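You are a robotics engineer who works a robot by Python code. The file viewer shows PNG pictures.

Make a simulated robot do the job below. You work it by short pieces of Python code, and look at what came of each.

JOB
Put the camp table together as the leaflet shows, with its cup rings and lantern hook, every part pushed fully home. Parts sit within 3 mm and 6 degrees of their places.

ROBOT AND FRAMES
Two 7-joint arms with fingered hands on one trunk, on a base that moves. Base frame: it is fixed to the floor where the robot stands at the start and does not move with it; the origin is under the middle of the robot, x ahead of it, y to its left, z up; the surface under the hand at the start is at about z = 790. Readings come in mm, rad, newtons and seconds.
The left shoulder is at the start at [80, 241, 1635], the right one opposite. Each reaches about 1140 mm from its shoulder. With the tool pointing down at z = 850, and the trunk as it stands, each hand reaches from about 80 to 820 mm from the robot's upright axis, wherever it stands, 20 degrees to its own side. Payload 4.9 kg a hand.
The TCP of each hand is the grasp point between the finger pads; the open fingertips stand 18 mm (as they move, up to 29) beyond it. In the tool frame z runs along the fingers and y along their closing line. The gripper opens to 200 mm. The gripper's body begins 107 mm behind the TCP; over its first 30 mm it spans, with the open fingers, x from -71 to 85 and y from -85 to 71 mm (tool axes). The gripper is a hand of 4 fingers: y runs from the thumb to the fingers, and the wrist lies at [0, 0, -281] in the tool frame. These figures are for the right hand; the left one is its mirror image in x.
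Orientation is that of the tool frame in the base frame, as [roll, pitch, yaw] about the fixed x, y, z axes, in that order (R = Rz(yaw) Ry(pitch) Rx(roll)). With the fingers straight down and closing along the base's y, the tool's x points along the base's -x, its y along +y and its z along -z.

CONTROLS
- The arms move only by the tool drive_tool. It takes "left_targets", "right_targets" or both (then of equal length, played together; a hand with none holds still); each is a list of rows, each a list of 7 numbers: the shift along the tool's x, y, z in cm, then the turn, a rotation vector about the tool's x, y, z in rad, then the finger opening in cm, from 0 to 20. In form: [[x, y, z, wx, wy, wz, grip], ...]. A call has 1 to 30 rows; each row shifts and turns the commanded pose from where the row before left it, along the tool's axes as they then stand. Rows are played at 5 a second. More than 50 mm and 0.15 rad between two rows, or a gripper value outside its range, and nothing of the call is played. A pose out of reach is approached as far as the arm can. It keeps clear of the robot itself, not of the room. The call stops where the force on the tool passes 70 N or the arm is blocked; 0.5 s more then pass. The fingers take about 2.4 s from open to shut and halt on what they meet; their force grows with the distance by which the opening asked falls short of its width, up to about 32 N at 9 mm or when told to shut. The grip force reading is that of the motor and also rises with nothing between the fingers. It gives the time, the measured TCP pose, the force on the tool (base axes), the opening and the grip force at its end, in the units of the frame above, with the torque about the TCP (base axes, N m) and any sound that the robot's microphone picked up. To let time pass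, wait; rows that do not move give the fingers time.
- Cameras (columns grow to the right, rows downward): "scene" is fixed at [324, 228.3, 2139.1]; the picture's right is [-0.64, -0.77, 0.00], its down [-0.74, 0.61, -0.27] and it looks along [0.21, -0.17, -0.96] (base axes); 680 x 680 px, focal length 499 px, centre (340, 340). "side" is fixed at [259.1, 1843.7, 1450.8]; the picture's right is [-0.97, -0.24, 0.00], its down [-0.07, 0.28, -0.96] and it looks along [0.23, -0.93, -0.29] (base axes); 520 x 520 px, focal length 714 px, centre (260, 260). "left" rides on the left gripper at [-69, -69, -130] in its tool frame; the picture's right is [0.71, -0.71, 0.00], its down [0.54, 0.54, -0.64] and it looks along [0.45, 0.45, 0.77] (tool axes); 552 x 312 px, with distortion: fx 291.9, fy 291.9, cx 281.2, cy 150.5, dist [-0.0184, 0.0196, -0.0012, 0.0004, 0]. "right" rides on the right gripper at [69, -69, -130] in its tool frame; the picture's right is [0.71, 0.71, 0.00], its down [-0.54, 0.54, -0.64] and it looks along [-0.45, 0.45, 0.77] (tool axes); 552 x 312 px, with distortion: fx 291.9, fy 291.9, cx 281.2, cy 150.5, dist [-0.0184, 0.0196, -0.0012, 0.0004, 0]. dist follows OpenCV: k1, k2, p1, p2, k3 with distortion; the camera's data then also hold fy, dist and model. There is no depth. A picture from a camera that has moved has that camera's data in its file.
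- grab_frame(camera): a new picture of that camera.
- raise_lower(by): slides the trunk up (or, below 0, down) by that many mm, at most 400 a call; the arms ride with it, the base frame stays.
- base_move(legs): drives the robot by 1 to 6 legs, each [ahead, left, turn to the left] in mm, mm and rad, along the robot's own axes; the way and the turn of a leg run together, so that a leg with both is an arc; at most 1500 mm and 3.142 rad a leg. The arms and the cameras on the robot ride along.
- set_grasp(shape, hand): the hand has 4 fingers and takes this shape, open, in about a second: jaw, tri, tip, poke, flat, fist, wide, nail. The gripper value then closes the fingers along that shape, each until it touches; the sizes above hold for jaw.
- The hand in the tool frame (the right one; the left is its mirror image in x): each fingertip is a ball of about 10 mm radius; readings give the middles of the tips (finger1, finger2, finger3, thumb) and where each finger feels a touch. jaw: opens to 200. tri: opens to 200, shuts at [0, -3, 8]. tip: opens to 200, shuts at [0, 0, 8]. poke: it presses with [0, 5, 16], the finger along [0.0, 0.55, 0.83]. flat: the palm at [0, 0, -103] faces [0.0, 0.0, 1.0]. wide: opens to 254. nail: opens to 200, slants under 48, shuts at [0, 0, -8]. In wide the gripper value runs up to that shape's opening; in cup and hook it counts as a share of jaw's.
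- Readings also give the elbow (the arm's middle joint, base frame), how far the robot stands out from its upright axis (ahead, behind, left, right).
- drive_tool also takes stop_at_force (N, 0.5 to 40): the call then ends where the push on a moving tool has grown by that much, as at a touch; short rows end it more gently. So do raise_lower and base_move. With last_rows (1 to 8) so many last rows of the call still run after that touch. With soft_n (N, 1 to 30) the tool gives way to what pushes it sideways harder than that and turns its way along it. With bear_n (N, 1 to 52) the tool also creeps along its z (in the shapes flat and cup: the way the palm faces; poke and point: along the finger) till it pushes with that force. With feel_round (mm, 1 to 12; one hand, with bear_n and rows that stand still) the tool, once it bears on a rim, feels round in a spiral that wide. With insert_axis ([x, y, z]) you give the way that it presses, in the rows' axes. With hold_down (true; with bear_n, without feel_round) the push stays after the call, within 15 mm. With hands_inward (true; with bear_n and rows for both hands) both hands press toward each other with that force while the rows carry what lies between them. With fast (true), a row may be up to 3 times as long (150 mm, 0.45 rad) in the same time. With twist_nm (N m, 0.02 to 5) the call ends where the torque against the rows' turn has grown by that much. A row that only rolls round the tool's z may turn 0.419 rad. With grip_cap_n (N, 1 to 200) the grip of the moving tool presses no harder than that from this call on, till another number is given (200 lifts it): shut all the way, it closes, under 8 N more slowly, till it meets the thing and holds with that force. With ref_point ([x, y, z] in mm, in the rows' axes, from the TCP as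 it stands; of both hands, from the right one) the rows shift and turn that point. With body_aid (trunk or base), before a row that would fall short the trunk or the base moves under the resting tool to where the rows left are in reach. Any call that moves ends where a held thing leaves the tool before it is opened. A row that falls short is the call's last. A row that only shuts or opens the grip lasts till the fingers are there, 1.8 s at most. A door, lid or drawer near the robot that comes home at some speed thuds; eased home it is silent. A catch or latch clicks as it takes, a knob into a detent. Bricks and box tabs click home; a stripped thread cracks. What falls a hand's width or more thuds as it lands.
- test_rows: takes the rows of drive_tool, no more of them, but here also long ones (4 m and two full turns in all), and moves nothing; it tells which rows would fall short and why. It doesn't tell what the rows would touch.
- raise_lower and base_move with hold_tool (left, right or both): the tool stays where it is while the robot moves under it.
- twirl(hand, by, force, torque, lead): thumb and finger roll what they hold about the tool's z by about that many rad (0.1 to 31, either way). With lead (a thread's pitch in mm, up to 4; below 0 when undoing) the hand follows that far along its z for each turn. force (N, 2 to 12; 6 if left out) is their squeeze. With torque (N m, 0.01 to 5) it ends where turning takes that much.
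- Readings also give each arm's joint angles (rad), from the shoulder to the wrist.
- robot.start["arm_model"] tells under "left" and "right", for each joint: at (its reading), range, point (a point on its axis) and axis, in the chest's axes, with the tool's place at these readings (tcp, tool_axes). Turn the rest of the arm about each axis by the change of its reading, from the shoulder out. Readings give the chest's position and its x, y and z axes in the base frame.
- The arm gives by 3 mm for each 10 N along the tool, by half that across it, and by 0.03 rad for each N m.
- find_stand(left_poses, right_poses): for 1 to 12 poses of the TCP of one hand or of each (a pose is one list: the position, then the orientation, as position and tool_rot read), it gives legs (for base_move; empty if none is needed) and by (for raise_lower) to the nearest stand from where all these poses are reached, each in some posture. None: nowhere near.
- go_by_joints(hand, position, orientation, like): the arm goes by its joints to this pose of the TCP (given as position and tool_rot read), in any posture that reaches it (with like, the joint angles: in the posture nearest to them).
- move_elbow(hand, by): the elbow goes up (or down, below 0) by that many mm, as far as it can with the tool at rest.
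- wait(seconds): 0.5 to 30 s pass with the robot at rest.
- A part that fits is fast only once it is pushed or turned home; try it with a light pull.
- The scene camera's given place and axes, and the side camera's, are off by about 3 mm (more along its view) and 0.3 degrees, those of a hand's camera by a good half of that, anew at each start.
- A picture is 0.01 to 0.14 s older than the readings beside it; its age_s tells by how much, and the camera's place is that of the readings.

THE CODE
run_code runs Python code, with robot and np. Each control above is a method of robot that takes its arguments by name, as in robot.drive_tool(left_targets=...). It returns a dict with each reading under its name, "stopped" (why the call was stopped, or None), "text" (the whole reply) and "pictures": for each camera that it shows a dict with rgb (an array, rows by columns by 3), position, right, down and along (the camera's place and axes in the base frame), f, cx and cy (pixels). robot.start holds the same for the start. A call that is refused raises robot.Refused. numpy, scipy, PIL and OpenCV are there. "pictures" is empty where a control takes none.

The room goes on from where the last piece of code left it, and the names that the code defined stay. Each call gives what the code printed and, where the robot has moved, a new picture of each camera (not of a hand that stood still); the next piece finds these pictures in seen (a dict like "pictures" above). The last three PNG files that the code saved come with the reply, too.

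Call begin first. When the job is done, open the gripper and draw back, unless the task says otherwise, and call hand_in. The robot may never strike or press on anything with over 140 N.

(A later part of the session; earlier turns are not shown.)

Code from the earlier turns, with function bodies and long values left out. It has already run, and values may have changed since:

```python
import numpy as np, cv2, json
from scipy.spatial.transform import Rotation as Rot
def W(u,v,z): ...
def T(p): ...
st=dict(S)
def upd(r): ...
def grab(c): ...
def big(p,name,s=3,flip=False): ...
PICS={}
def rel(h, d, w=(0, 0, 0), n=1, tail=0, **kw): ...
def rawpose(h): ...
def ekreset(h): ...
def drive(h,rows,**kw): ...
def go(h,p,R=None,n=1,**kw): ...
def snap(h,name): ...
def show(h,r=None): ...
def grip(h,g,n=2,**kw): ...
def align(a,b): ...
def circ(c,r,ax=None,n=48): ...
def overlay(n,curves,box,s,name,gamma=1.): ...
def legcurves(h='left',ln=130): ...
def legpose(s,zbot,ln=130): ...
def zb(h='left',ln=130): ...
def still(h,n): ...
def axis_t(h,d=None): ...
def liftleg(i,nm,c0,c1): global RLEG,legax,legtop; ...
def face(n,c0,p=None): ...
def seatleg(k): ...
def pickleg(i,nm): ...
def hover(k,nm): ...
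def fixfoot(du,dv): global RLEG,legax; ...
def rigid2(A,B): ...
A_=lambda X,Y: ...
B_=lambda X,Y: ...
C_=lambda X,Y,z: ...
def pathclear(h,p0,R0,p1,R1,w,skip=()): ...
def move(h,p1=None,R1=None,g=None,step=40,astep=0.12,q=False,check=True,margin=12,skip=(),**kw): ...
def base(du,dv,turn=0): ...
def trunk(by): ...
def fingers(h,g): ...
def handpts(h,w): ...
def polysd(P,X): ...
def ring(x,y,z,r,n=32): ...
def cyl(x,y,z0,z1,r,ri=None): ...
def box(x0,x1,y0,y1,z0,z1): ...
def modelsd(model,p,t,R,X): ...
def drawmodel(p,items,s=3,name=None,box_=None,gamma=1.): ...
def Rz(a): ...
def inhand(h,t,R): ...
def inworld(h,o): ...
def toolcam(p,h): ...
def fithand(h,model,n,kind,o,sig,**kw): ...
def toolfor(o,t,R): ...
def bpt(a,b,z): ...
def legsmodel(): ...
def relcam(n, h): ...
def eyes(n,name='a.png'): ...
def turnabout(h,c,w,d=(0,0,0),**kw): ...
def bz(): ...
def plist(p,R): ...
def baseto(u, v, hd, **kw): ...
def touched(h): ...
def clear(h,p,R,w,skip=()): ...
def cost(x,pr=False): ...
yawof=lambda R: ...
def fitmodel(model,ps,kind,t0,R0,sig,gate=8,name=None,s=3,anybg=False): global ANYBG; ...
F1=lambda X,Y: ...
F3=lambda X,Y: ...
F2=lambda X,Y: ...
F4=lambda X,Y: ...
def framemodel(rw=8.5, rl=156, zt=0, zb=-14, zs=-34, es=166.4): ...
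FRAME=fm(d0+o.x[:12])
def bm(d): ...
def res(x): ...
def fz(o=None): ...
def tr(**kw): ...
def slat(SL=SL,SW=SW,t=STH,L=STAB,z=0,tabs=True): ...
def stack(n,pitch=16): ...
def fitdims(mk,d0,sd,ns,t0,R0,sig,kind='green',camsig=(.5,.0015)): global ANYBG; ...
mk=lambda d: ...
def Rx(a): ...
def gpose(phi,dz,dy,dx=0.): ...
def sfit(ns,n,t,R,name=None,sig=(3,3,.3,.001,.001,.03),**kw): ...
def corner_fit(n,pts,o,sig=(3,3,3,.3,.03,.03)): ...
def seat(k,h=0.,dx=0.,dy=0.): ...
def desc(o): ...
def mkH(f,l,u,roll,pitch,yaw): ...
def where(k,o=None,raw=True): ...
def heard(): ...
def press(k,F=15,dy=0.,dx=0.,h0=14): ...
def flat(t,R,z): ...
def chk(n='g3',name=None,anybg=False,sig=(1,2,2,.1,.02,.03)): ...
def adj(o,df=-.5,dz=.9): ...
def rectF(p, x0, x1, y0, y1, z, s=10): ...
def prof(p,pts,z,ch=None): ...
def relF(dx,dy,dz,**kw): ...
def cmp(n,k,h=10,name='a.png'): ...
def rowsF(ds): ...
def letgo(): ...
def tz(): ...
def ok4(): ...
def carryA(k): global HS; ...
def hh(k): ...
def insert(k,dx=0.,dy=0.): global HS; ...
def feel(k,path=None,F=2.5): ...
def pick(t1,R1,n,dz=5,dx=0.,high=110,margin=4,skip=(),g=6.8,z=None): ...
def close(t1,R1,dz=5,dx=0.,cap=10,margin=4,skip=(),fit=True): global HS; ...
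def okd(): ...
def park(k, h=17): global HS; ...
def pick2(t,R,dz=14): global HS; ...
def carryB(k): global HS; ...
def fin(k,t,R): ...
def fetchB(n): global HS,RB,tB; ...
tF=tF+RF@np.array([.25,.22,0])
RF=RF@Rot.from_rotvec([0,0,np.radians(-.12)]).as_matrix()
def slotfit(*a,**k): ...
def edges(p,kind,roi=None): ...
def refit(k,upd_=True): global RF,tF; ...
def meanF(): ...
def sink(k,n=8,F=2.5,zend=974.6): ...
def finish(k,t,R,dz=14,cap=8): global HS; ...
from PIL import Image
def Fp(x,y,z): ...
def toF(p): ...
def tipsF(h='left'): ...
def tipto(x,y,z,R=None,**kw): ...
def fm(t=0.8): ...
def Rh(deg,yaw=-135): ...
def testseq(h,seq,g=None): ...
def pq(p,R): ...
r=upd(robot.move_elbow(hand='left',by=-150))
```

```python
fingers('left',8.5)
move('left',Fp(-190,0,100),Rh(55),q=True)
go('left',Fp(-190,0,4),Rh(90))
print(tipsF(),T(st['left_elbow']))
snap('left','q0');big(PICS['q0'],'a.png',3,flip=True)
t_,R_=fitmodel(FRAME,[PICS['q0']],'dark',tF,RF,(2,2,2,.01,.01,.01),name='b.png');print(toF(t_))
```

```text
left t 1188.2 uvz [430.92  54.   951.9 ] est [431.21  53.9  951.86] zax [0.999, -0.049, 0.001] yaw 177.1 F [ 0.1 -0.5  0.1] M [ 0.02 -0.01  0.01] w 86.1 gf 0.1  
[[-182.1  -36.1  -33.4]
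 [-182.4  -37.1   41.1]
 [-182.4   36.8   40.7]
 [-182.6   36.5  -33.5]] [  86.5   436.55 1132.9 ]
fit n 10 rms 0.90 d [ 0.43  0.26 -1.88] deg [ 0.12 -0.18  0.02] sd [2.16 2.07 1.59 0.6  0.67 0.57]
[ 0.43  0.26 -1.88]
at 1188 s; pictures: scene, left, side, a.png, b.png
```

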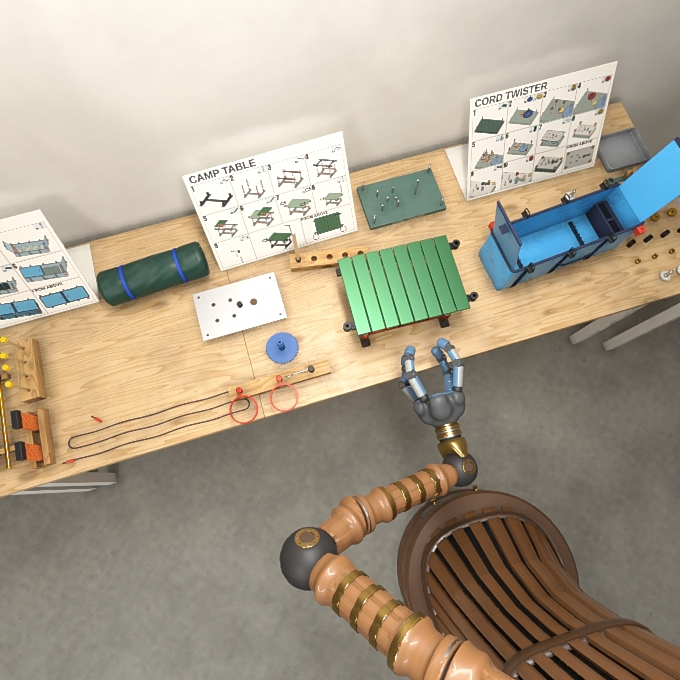

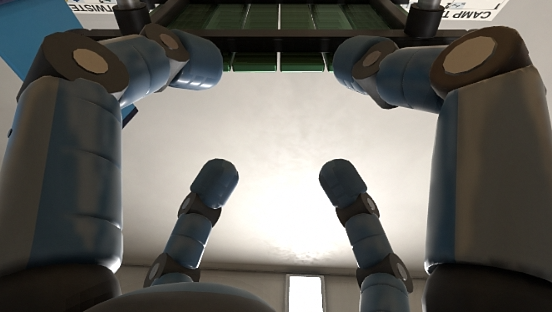

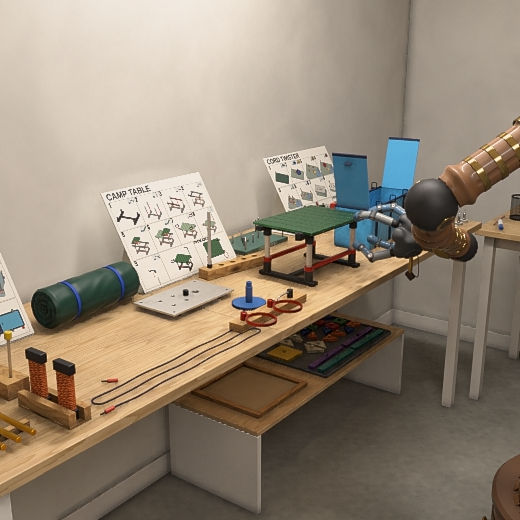

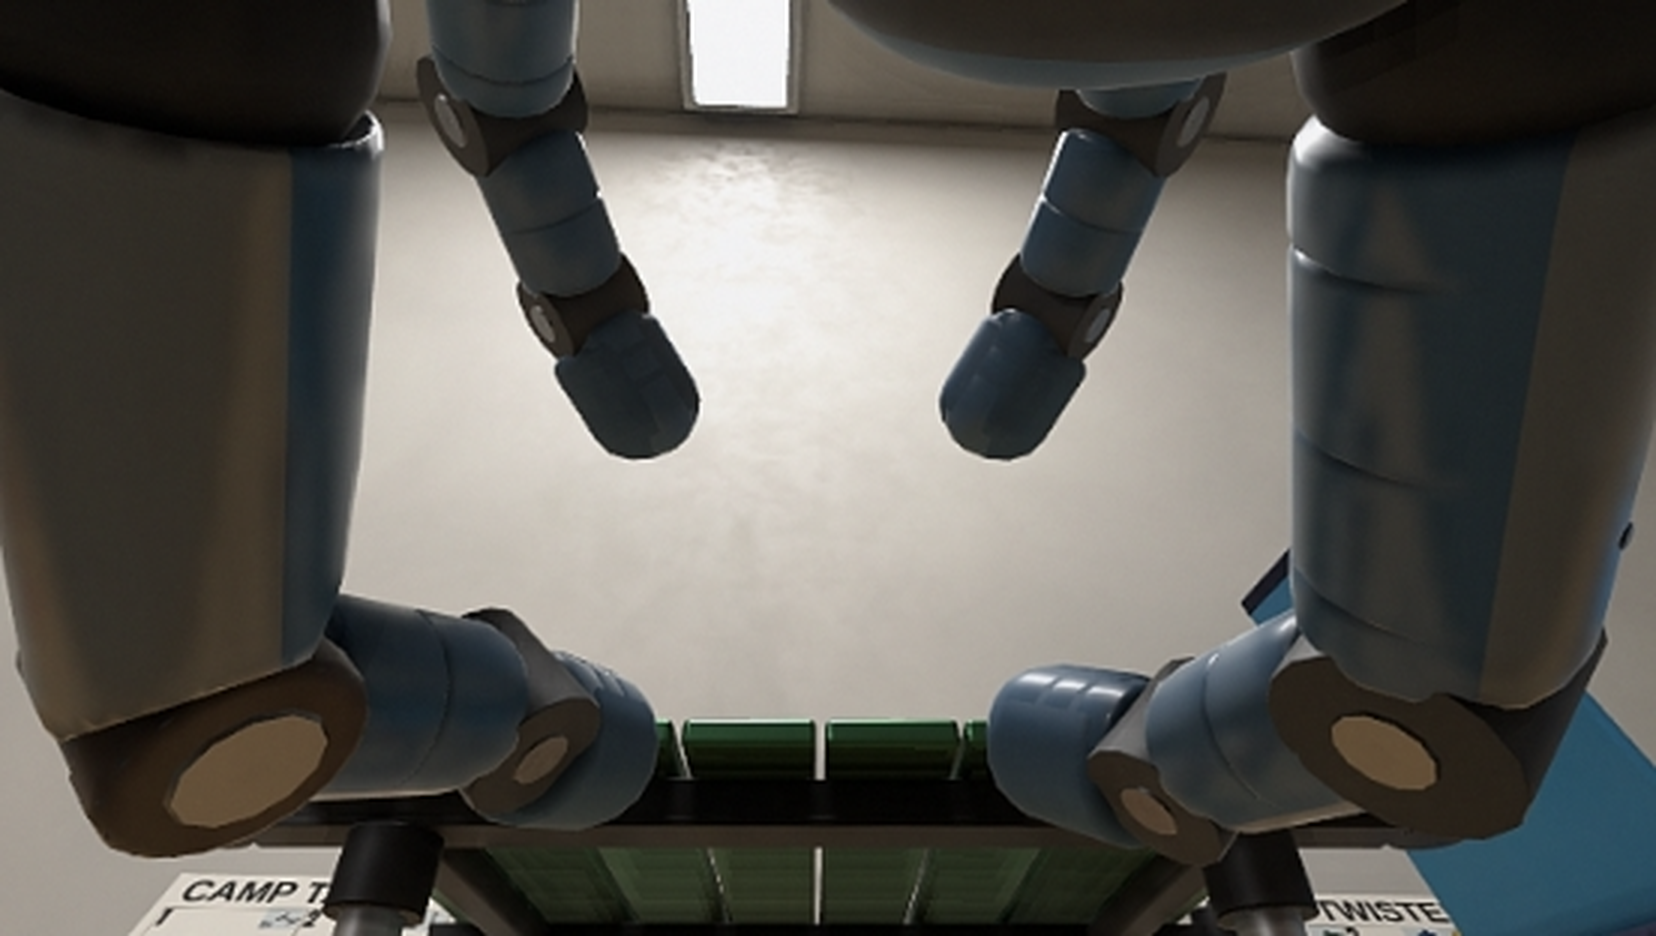

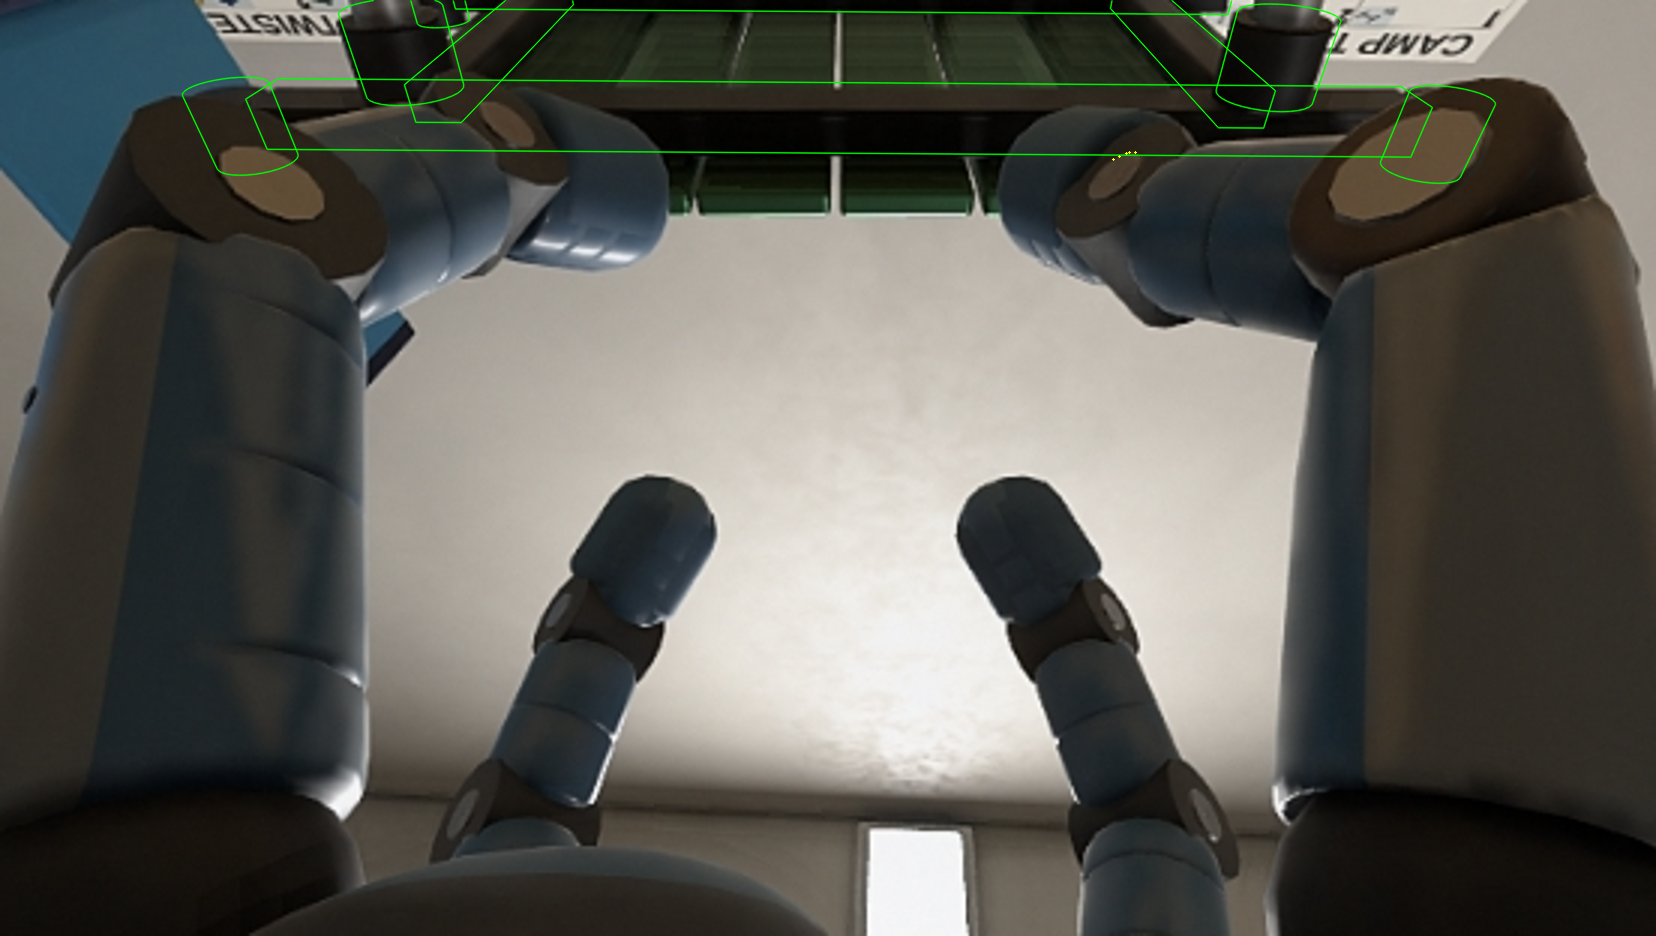

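```python
r=go('left',Fp(-60,0,4),Rh(90),skip=('table',),stop_at_force=2.5,n=0,step=10);assert not r['stopped']
r=go('left',Fp(-20,0,4),Rh(90),skip=('table',),stop_at_force=2,n=0,step=3);assert not r['stopped']
r=go('left',Fp(-8,0,4),Rh(90),skip=('table',),stop_at_force=1.5,n=0,step=1)
print(tipsF(),touched('left'),fm())
snap('left','q0');big(PICS['q0'],'a.png',3,flip=True)
```

```text
left t 1193.9 uvz [562.71  46.77 951.6 ] est [561.64  47.29 951.77] zax [0.999, -0.048, 0.0] yaw 177.2 F [0.18 0.08 0.1 ] M [0.01 0.01 0.01] w 86.1 gf 0.2  
left t 1197.1 uvz [601.31  45.68 952.4 ] est [601.16  45.63 951.98] zax [0.999, -0.048, 0.0] yaw 177.2 F [-0.11 -0.26 -0.3 ] M [-0.03 -0.02  0.  ] w 86.1 gf 0.0  
left t 1199.8 uvz [612.95  44.04 950.6 ] est [613.05  44.82 951.52] zax [0.999, -0.048, -0.0] yaw 177.2 F [1.26 0.09 0.5 ] M [-0.01  0.02  0.  ] w 86.1 gf 0.1  
[[ -0.1 -36.4 -33.8]
 [ -0.3 -37.4  40.8]
 [ -0.3  36.6  40.4]
 [ -0.6  36.2 -33.8]] [] [ 0.09  0.18 -0.06]
at 1201 s; pictures: scene, left, side, a.png
```

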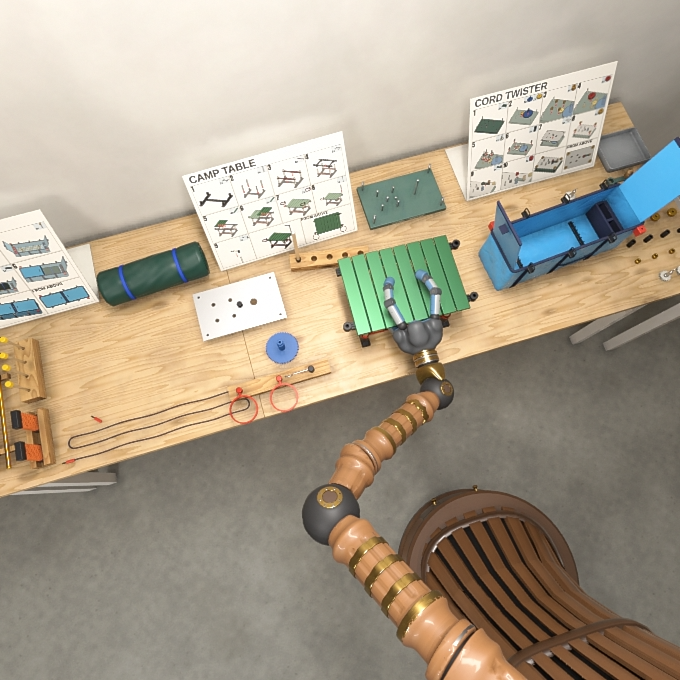

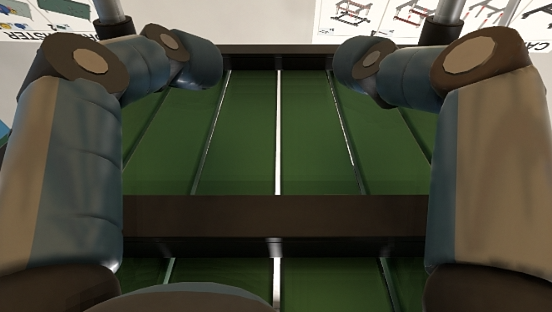

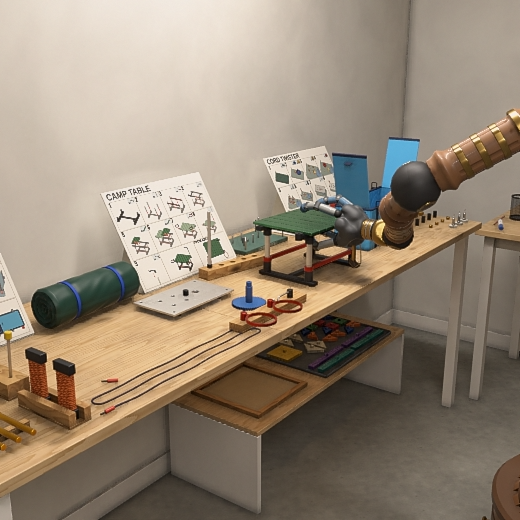

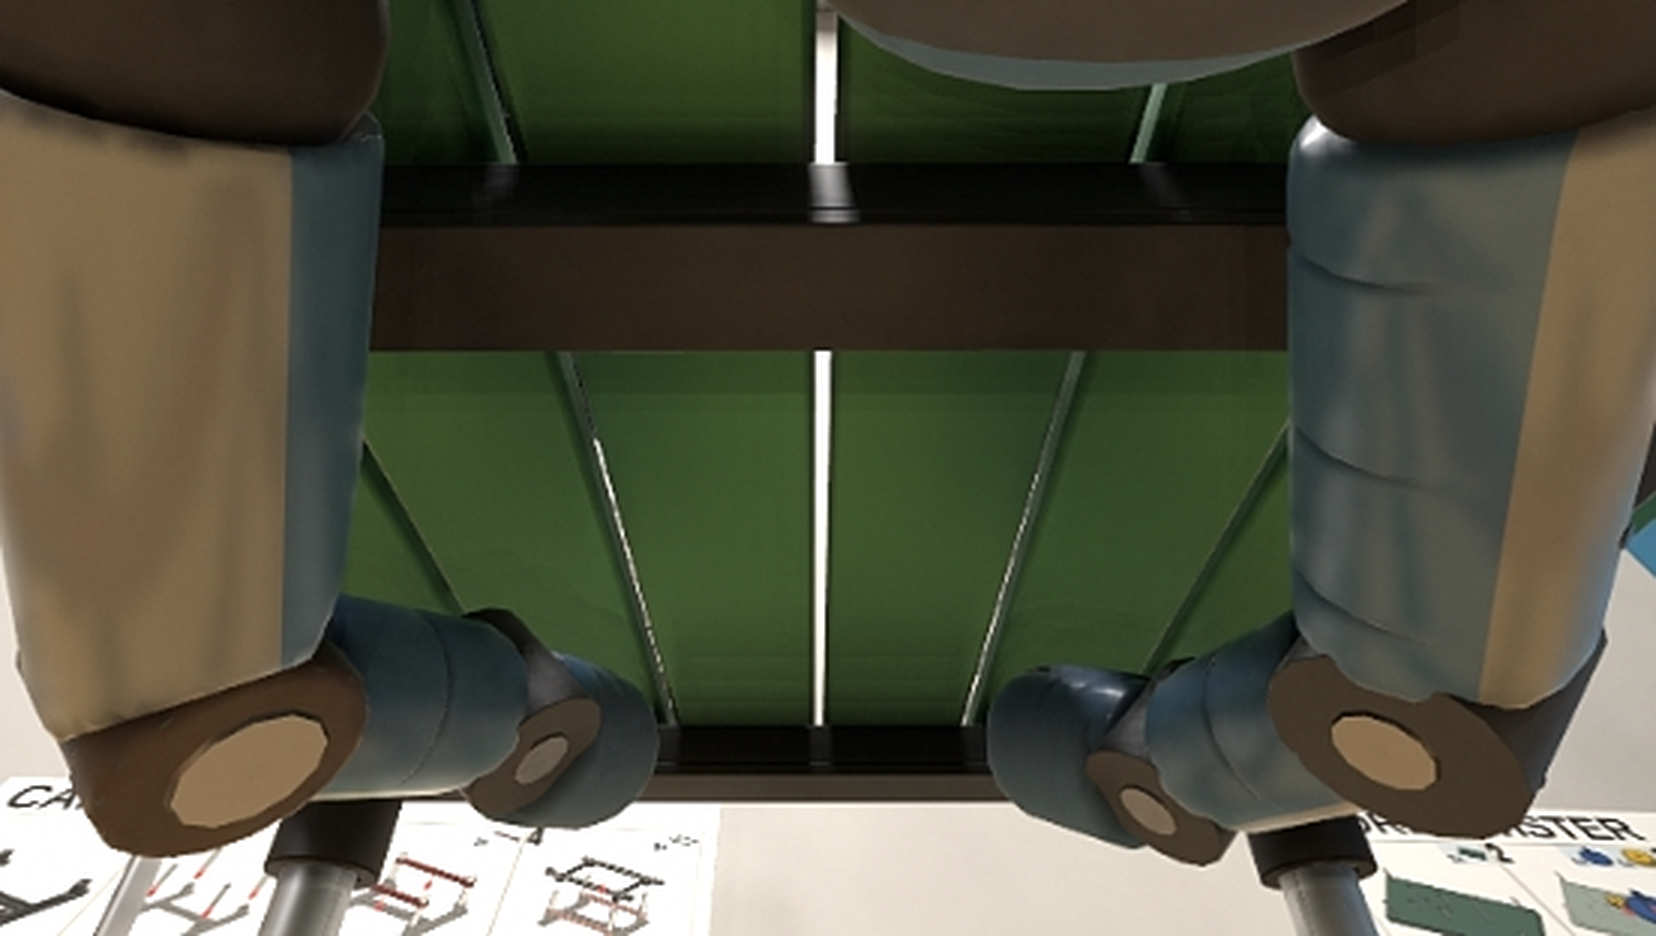

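```python
S0=grab('side')
fingers('left',3.5);print(tipsF(),touched('left'))
grip('left',0,3,grip_cap_n=8);print(tipsF(),heard(),fm())
def sidecmp(a,b,name='b.png'):
    im=np.hstack([a['rgb'][190:300,240:390],b['rgb'][190:300,240:390]]).astype(np.uint8);Image.fromarray(im).resize((im.shape[1]*6,im.shape[0]*6),Image.BICUBIC).save(name)
for i in range(4):
    relF(0,0,2.0,n=2);h_=heard();f=fm(.5);print(i,np.round(toF(rawpose('left')[0]),1),np.round(f,2),np.round(RF.T@st['left_torque'],2),h_,heard())
    if f[2]<-9: break
print(tipsF());S1=grab('side');sidecmp(S0,S1)
```

```text
[[ -5.  -13.4  -9.5]
 [ -5.3 -14.1  17. ]
 [ -4.   13.4  16. ]
 [ -4.3  14.5 -10.5]] ['left_touch: [[-13.1, 6.6, 3.1], -, [10.9, -5.0, 3.7], -]']
left t 1204.7 uvz [613.47  45.13 951.6 ] est [613.11  44.88 951.54] zax [0.999, -0.048, -0.0] yaw 177.3 F [1.4 0.8 0.7] M [-0.05  0.05 -0.01] w 20.6 gf 7.8  
     > left_mean force: [0.47, -0.23, 0.02]
     > left_touch: [[-12.4, 6.3, 4.1], [-4.2, 9.7, 7.3], [10.6, -5.4, 4.4], [4.8, -11.3, 6.3]]
     tips [[-18.5, 0.1, 3.7], [1.0, 15.2, 7.2], [16.7, 0.3, 4.2], [0.1, -16.8, 7.3]]
[[ -4.3 -13.3  -9.2]
 [ -0.8 -10.1  15.2]
 [ -3.8  11.5  15.7]
 [ -0.7  11.8  -8.1]] [] [ 1.81 -0.1   0.23]
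0 [-7.  -0.7  5.5] [ 1.31  0.14 -0.7 ] [ 0.   -0.03  0.03] ['heard: pop'] []
1 [-7.5 -0.8  7.8] [ 0.49  0.38 -4.44] [0.08 0.06 0.02] [] []
2 [-8.1  1.1  9.1] [ 0.1   0.89 -4.07] [0.09 0.03 0.01] [] []
3 [-8.1  0.8 10.7] [ 1.62  0.96 -4.38] [0.05 0.02 0.03] [] []
[[ -4.  -12.4  -2.3]
 [ -1.6  -9.3  21.1]
 [ -4.3  13.2  22.5]
 [ -0.6  11.9   0.5]]
at 1211 s; pictures: scene, left, side, b.png
```

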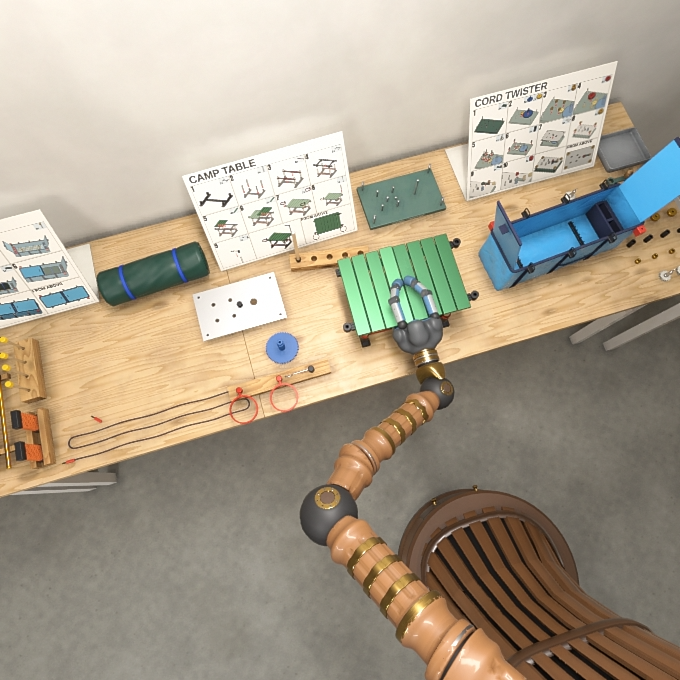

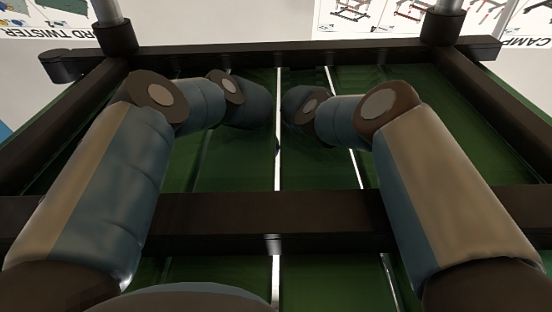

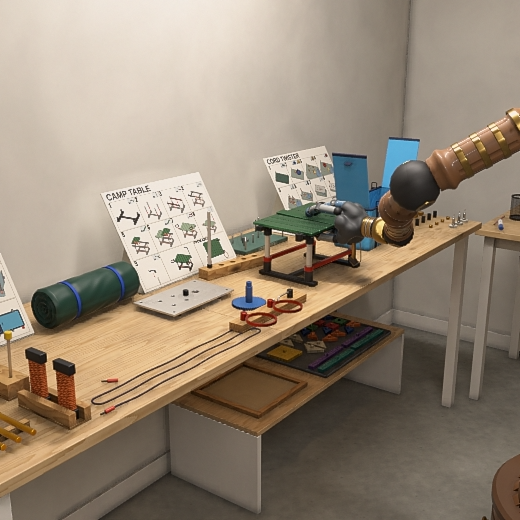

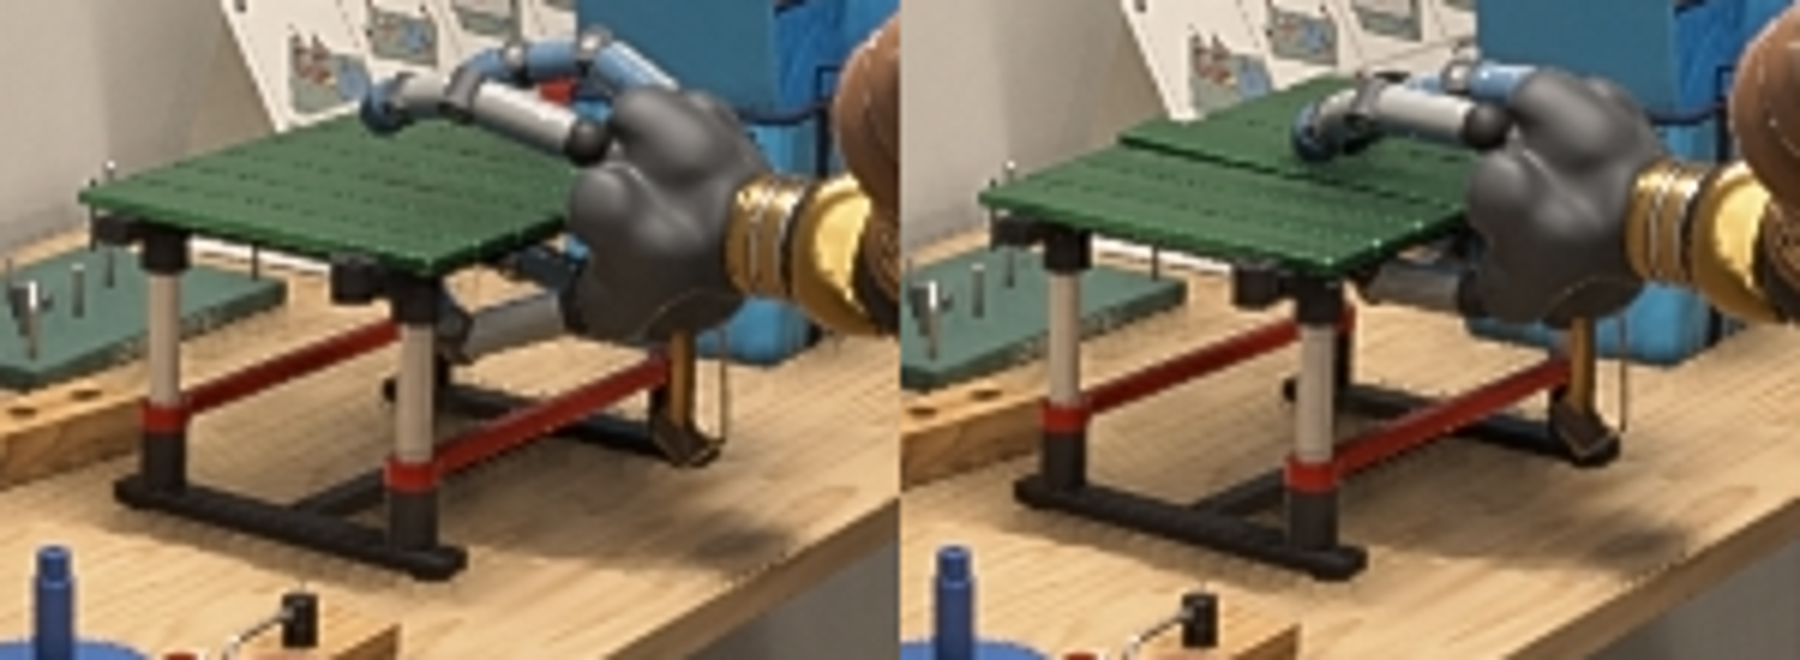

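```python
snap('left','q1');big(PICS['q1'],'a.png',3,flip=True)
R0_=RF@Rot.from_rotvec([np.radians(-2),0,0]).as_matrix()
t_,R_=fitmodel(FRAME,[PICS['q1']],'dark',tF+[0,0,4],R0_,(1,1,3,.02,.01,.005),name='b.png',anybg=True);print(toF(t_),np.degrees(Rot.from_matrix(RF.T@R_).as_rotvec()))
```

```text
fit n 447 rms 0.32 d [-0.52  0.33 -0.57] deg [ 0.01 -0.58  0.12] sd [0.15 0.32 0.15 0.06 0.08 0.12]
[-0.52  0.31  3.42] [-1.99 -0.58  0.13]
at 1211 s; pictures: a.png, b.png
```

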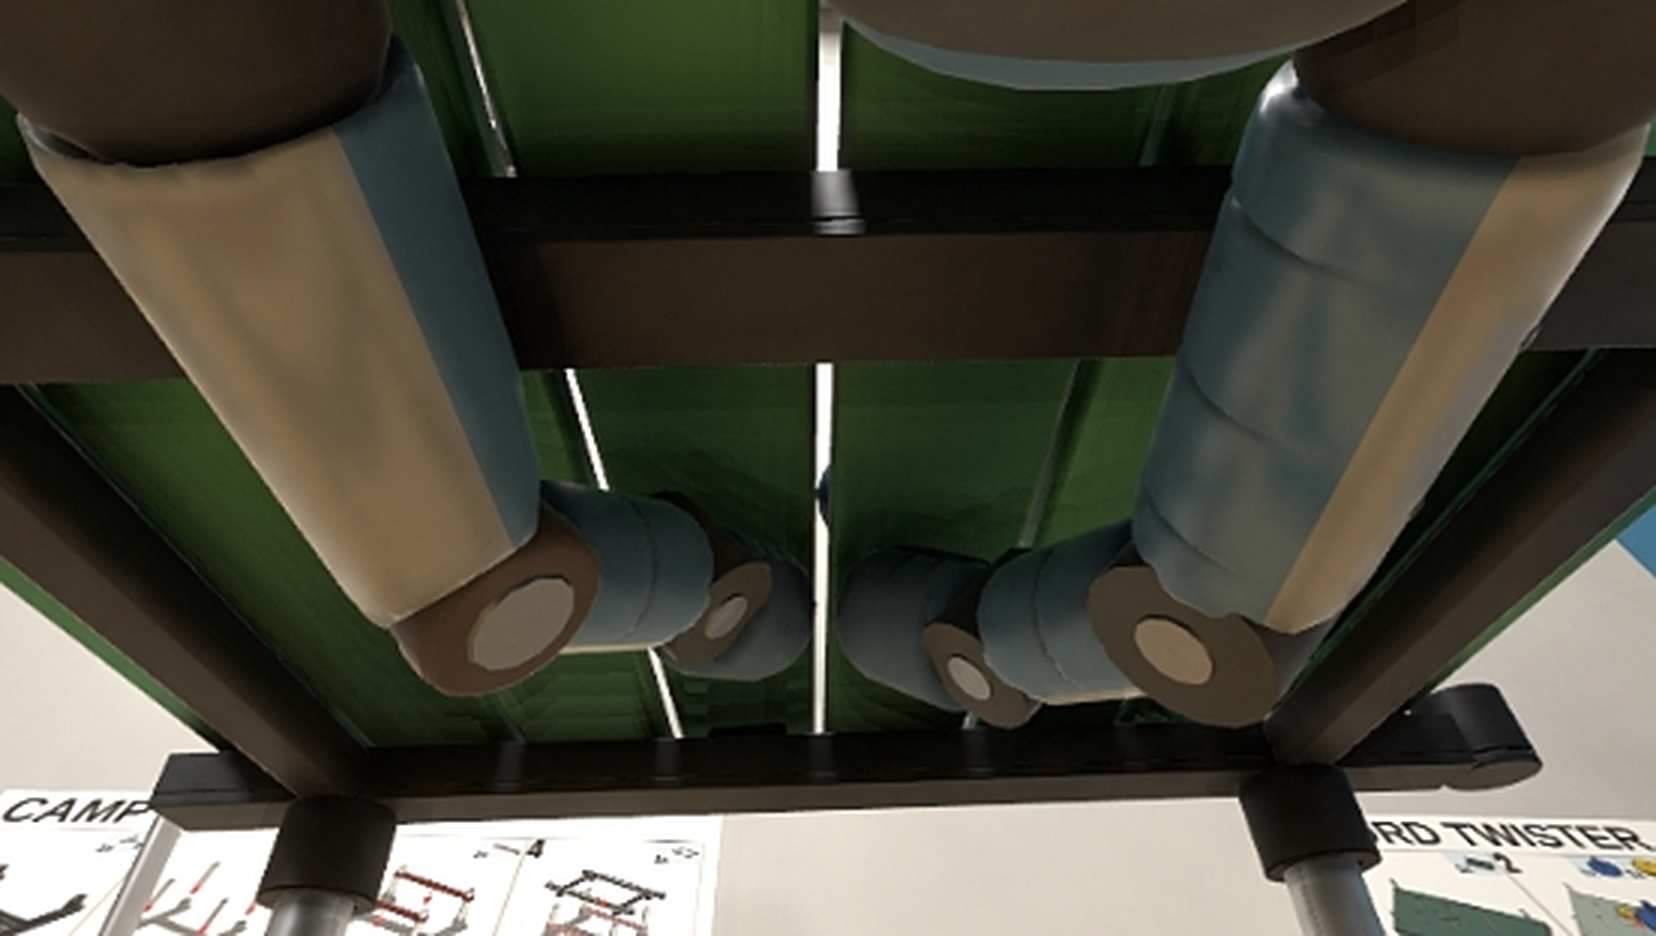

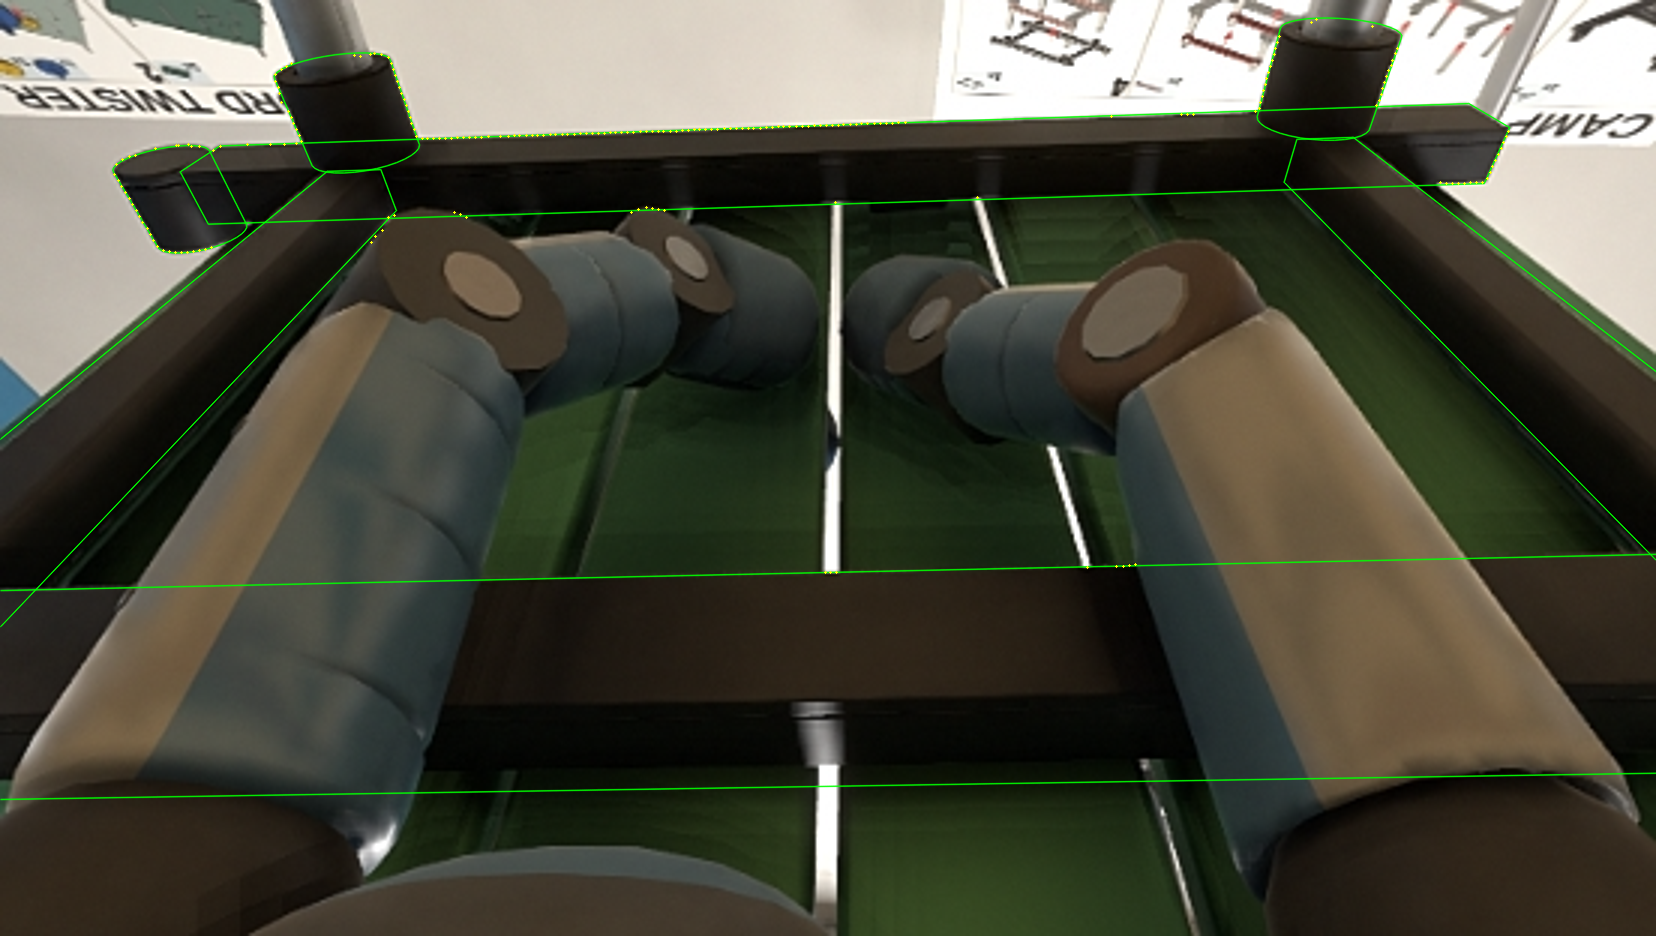

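```python
def frm(n='q1',name=None):
    global t_,R_
    snap('left',n);t_,R_=fitmodel(FRAME,[PICS[n]],'dark',t_,R_,(1,1,2,.015,.01,.005),name=name,anybg=True)
    print('frame',np.round(toF(t_),1),np.round(np.degrees(Rot.from_matrix(RF.T@R_).as_rotvec()),1),'sockets',[round(float(toF(t_+R_@np.array([x,y,0]))[2]),1) for x,y in((-75,115),(75,115),(-75,-115),(75,-115))])
for i in range(3):
    relF(0,0,1.3,n=2);h_=heard();f=fm(.5);print(i,np.round(toF(rawpose('left')[0]),1),np.round(f,2),np.round(RF.T@st['left_torque'],2),h_,heard())
    frm(name='a.png')
    if f[2]<-8 or h_ or heard(): break
print(tipsF());S1=grab('side');sidecmp(S0,S1)
```

```text
0 [-7.8  1.3 12.2] [ 0.28  2.01 -4.31] [ 0.05 -0.01  0.03] [] []
fit n 516 rms 0.32 d [-0.17  0.01  1.25] deg [-0.46 -0.02  0.07] sd [0.14 0.29 0.14 0.05 0.08 0.11]
frame [-0.7  0.4  4.7] [-2.5 -0.6  0.2] sockets [-1.0, 0.5, 8.8, 10.4]
1 [-7.8  0.1 14.1] [ 1.45  1.3  -5.08] [0.09 0.02 0.06] [] []
fit n 437 rms 0.31 d [ 0.07 -0.01  1.86] deg [-0.71 -0.02 -0.13] sd [0.13 0.27 0.12 0.06 0.07 0.1 ]
frame [-0.6  0.4  6.5] [-3.2 -0.6  0.1] sockets [-0.6, 1.0, 12.1, 13.7]
2 [-8.1  0.6 15. ] [ 0.5   2.09 -4.92] [0.05 0.02 0.06] [] []
fit n 272 rms 0.58 d [1.05 0.92 1.49] deg [-0.38  0.4  -0.38] sd [0.15 0.26 0.14 0.08 0.09 0.1 ]
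frame [0.4 1.4 8. ] [-3.5 -0.2 -0.3] sockets [0.6, 1.2, 14.8, 15.4]
[[ -4.  -12.3   1.5]
 [ -1.6  -8.5  24.4]
 [ -4.   13.   26.6]
 [ -1.4  11.9   4.3]]
at 1214 s; pictures: scene, left, side, a.png, b.png
```

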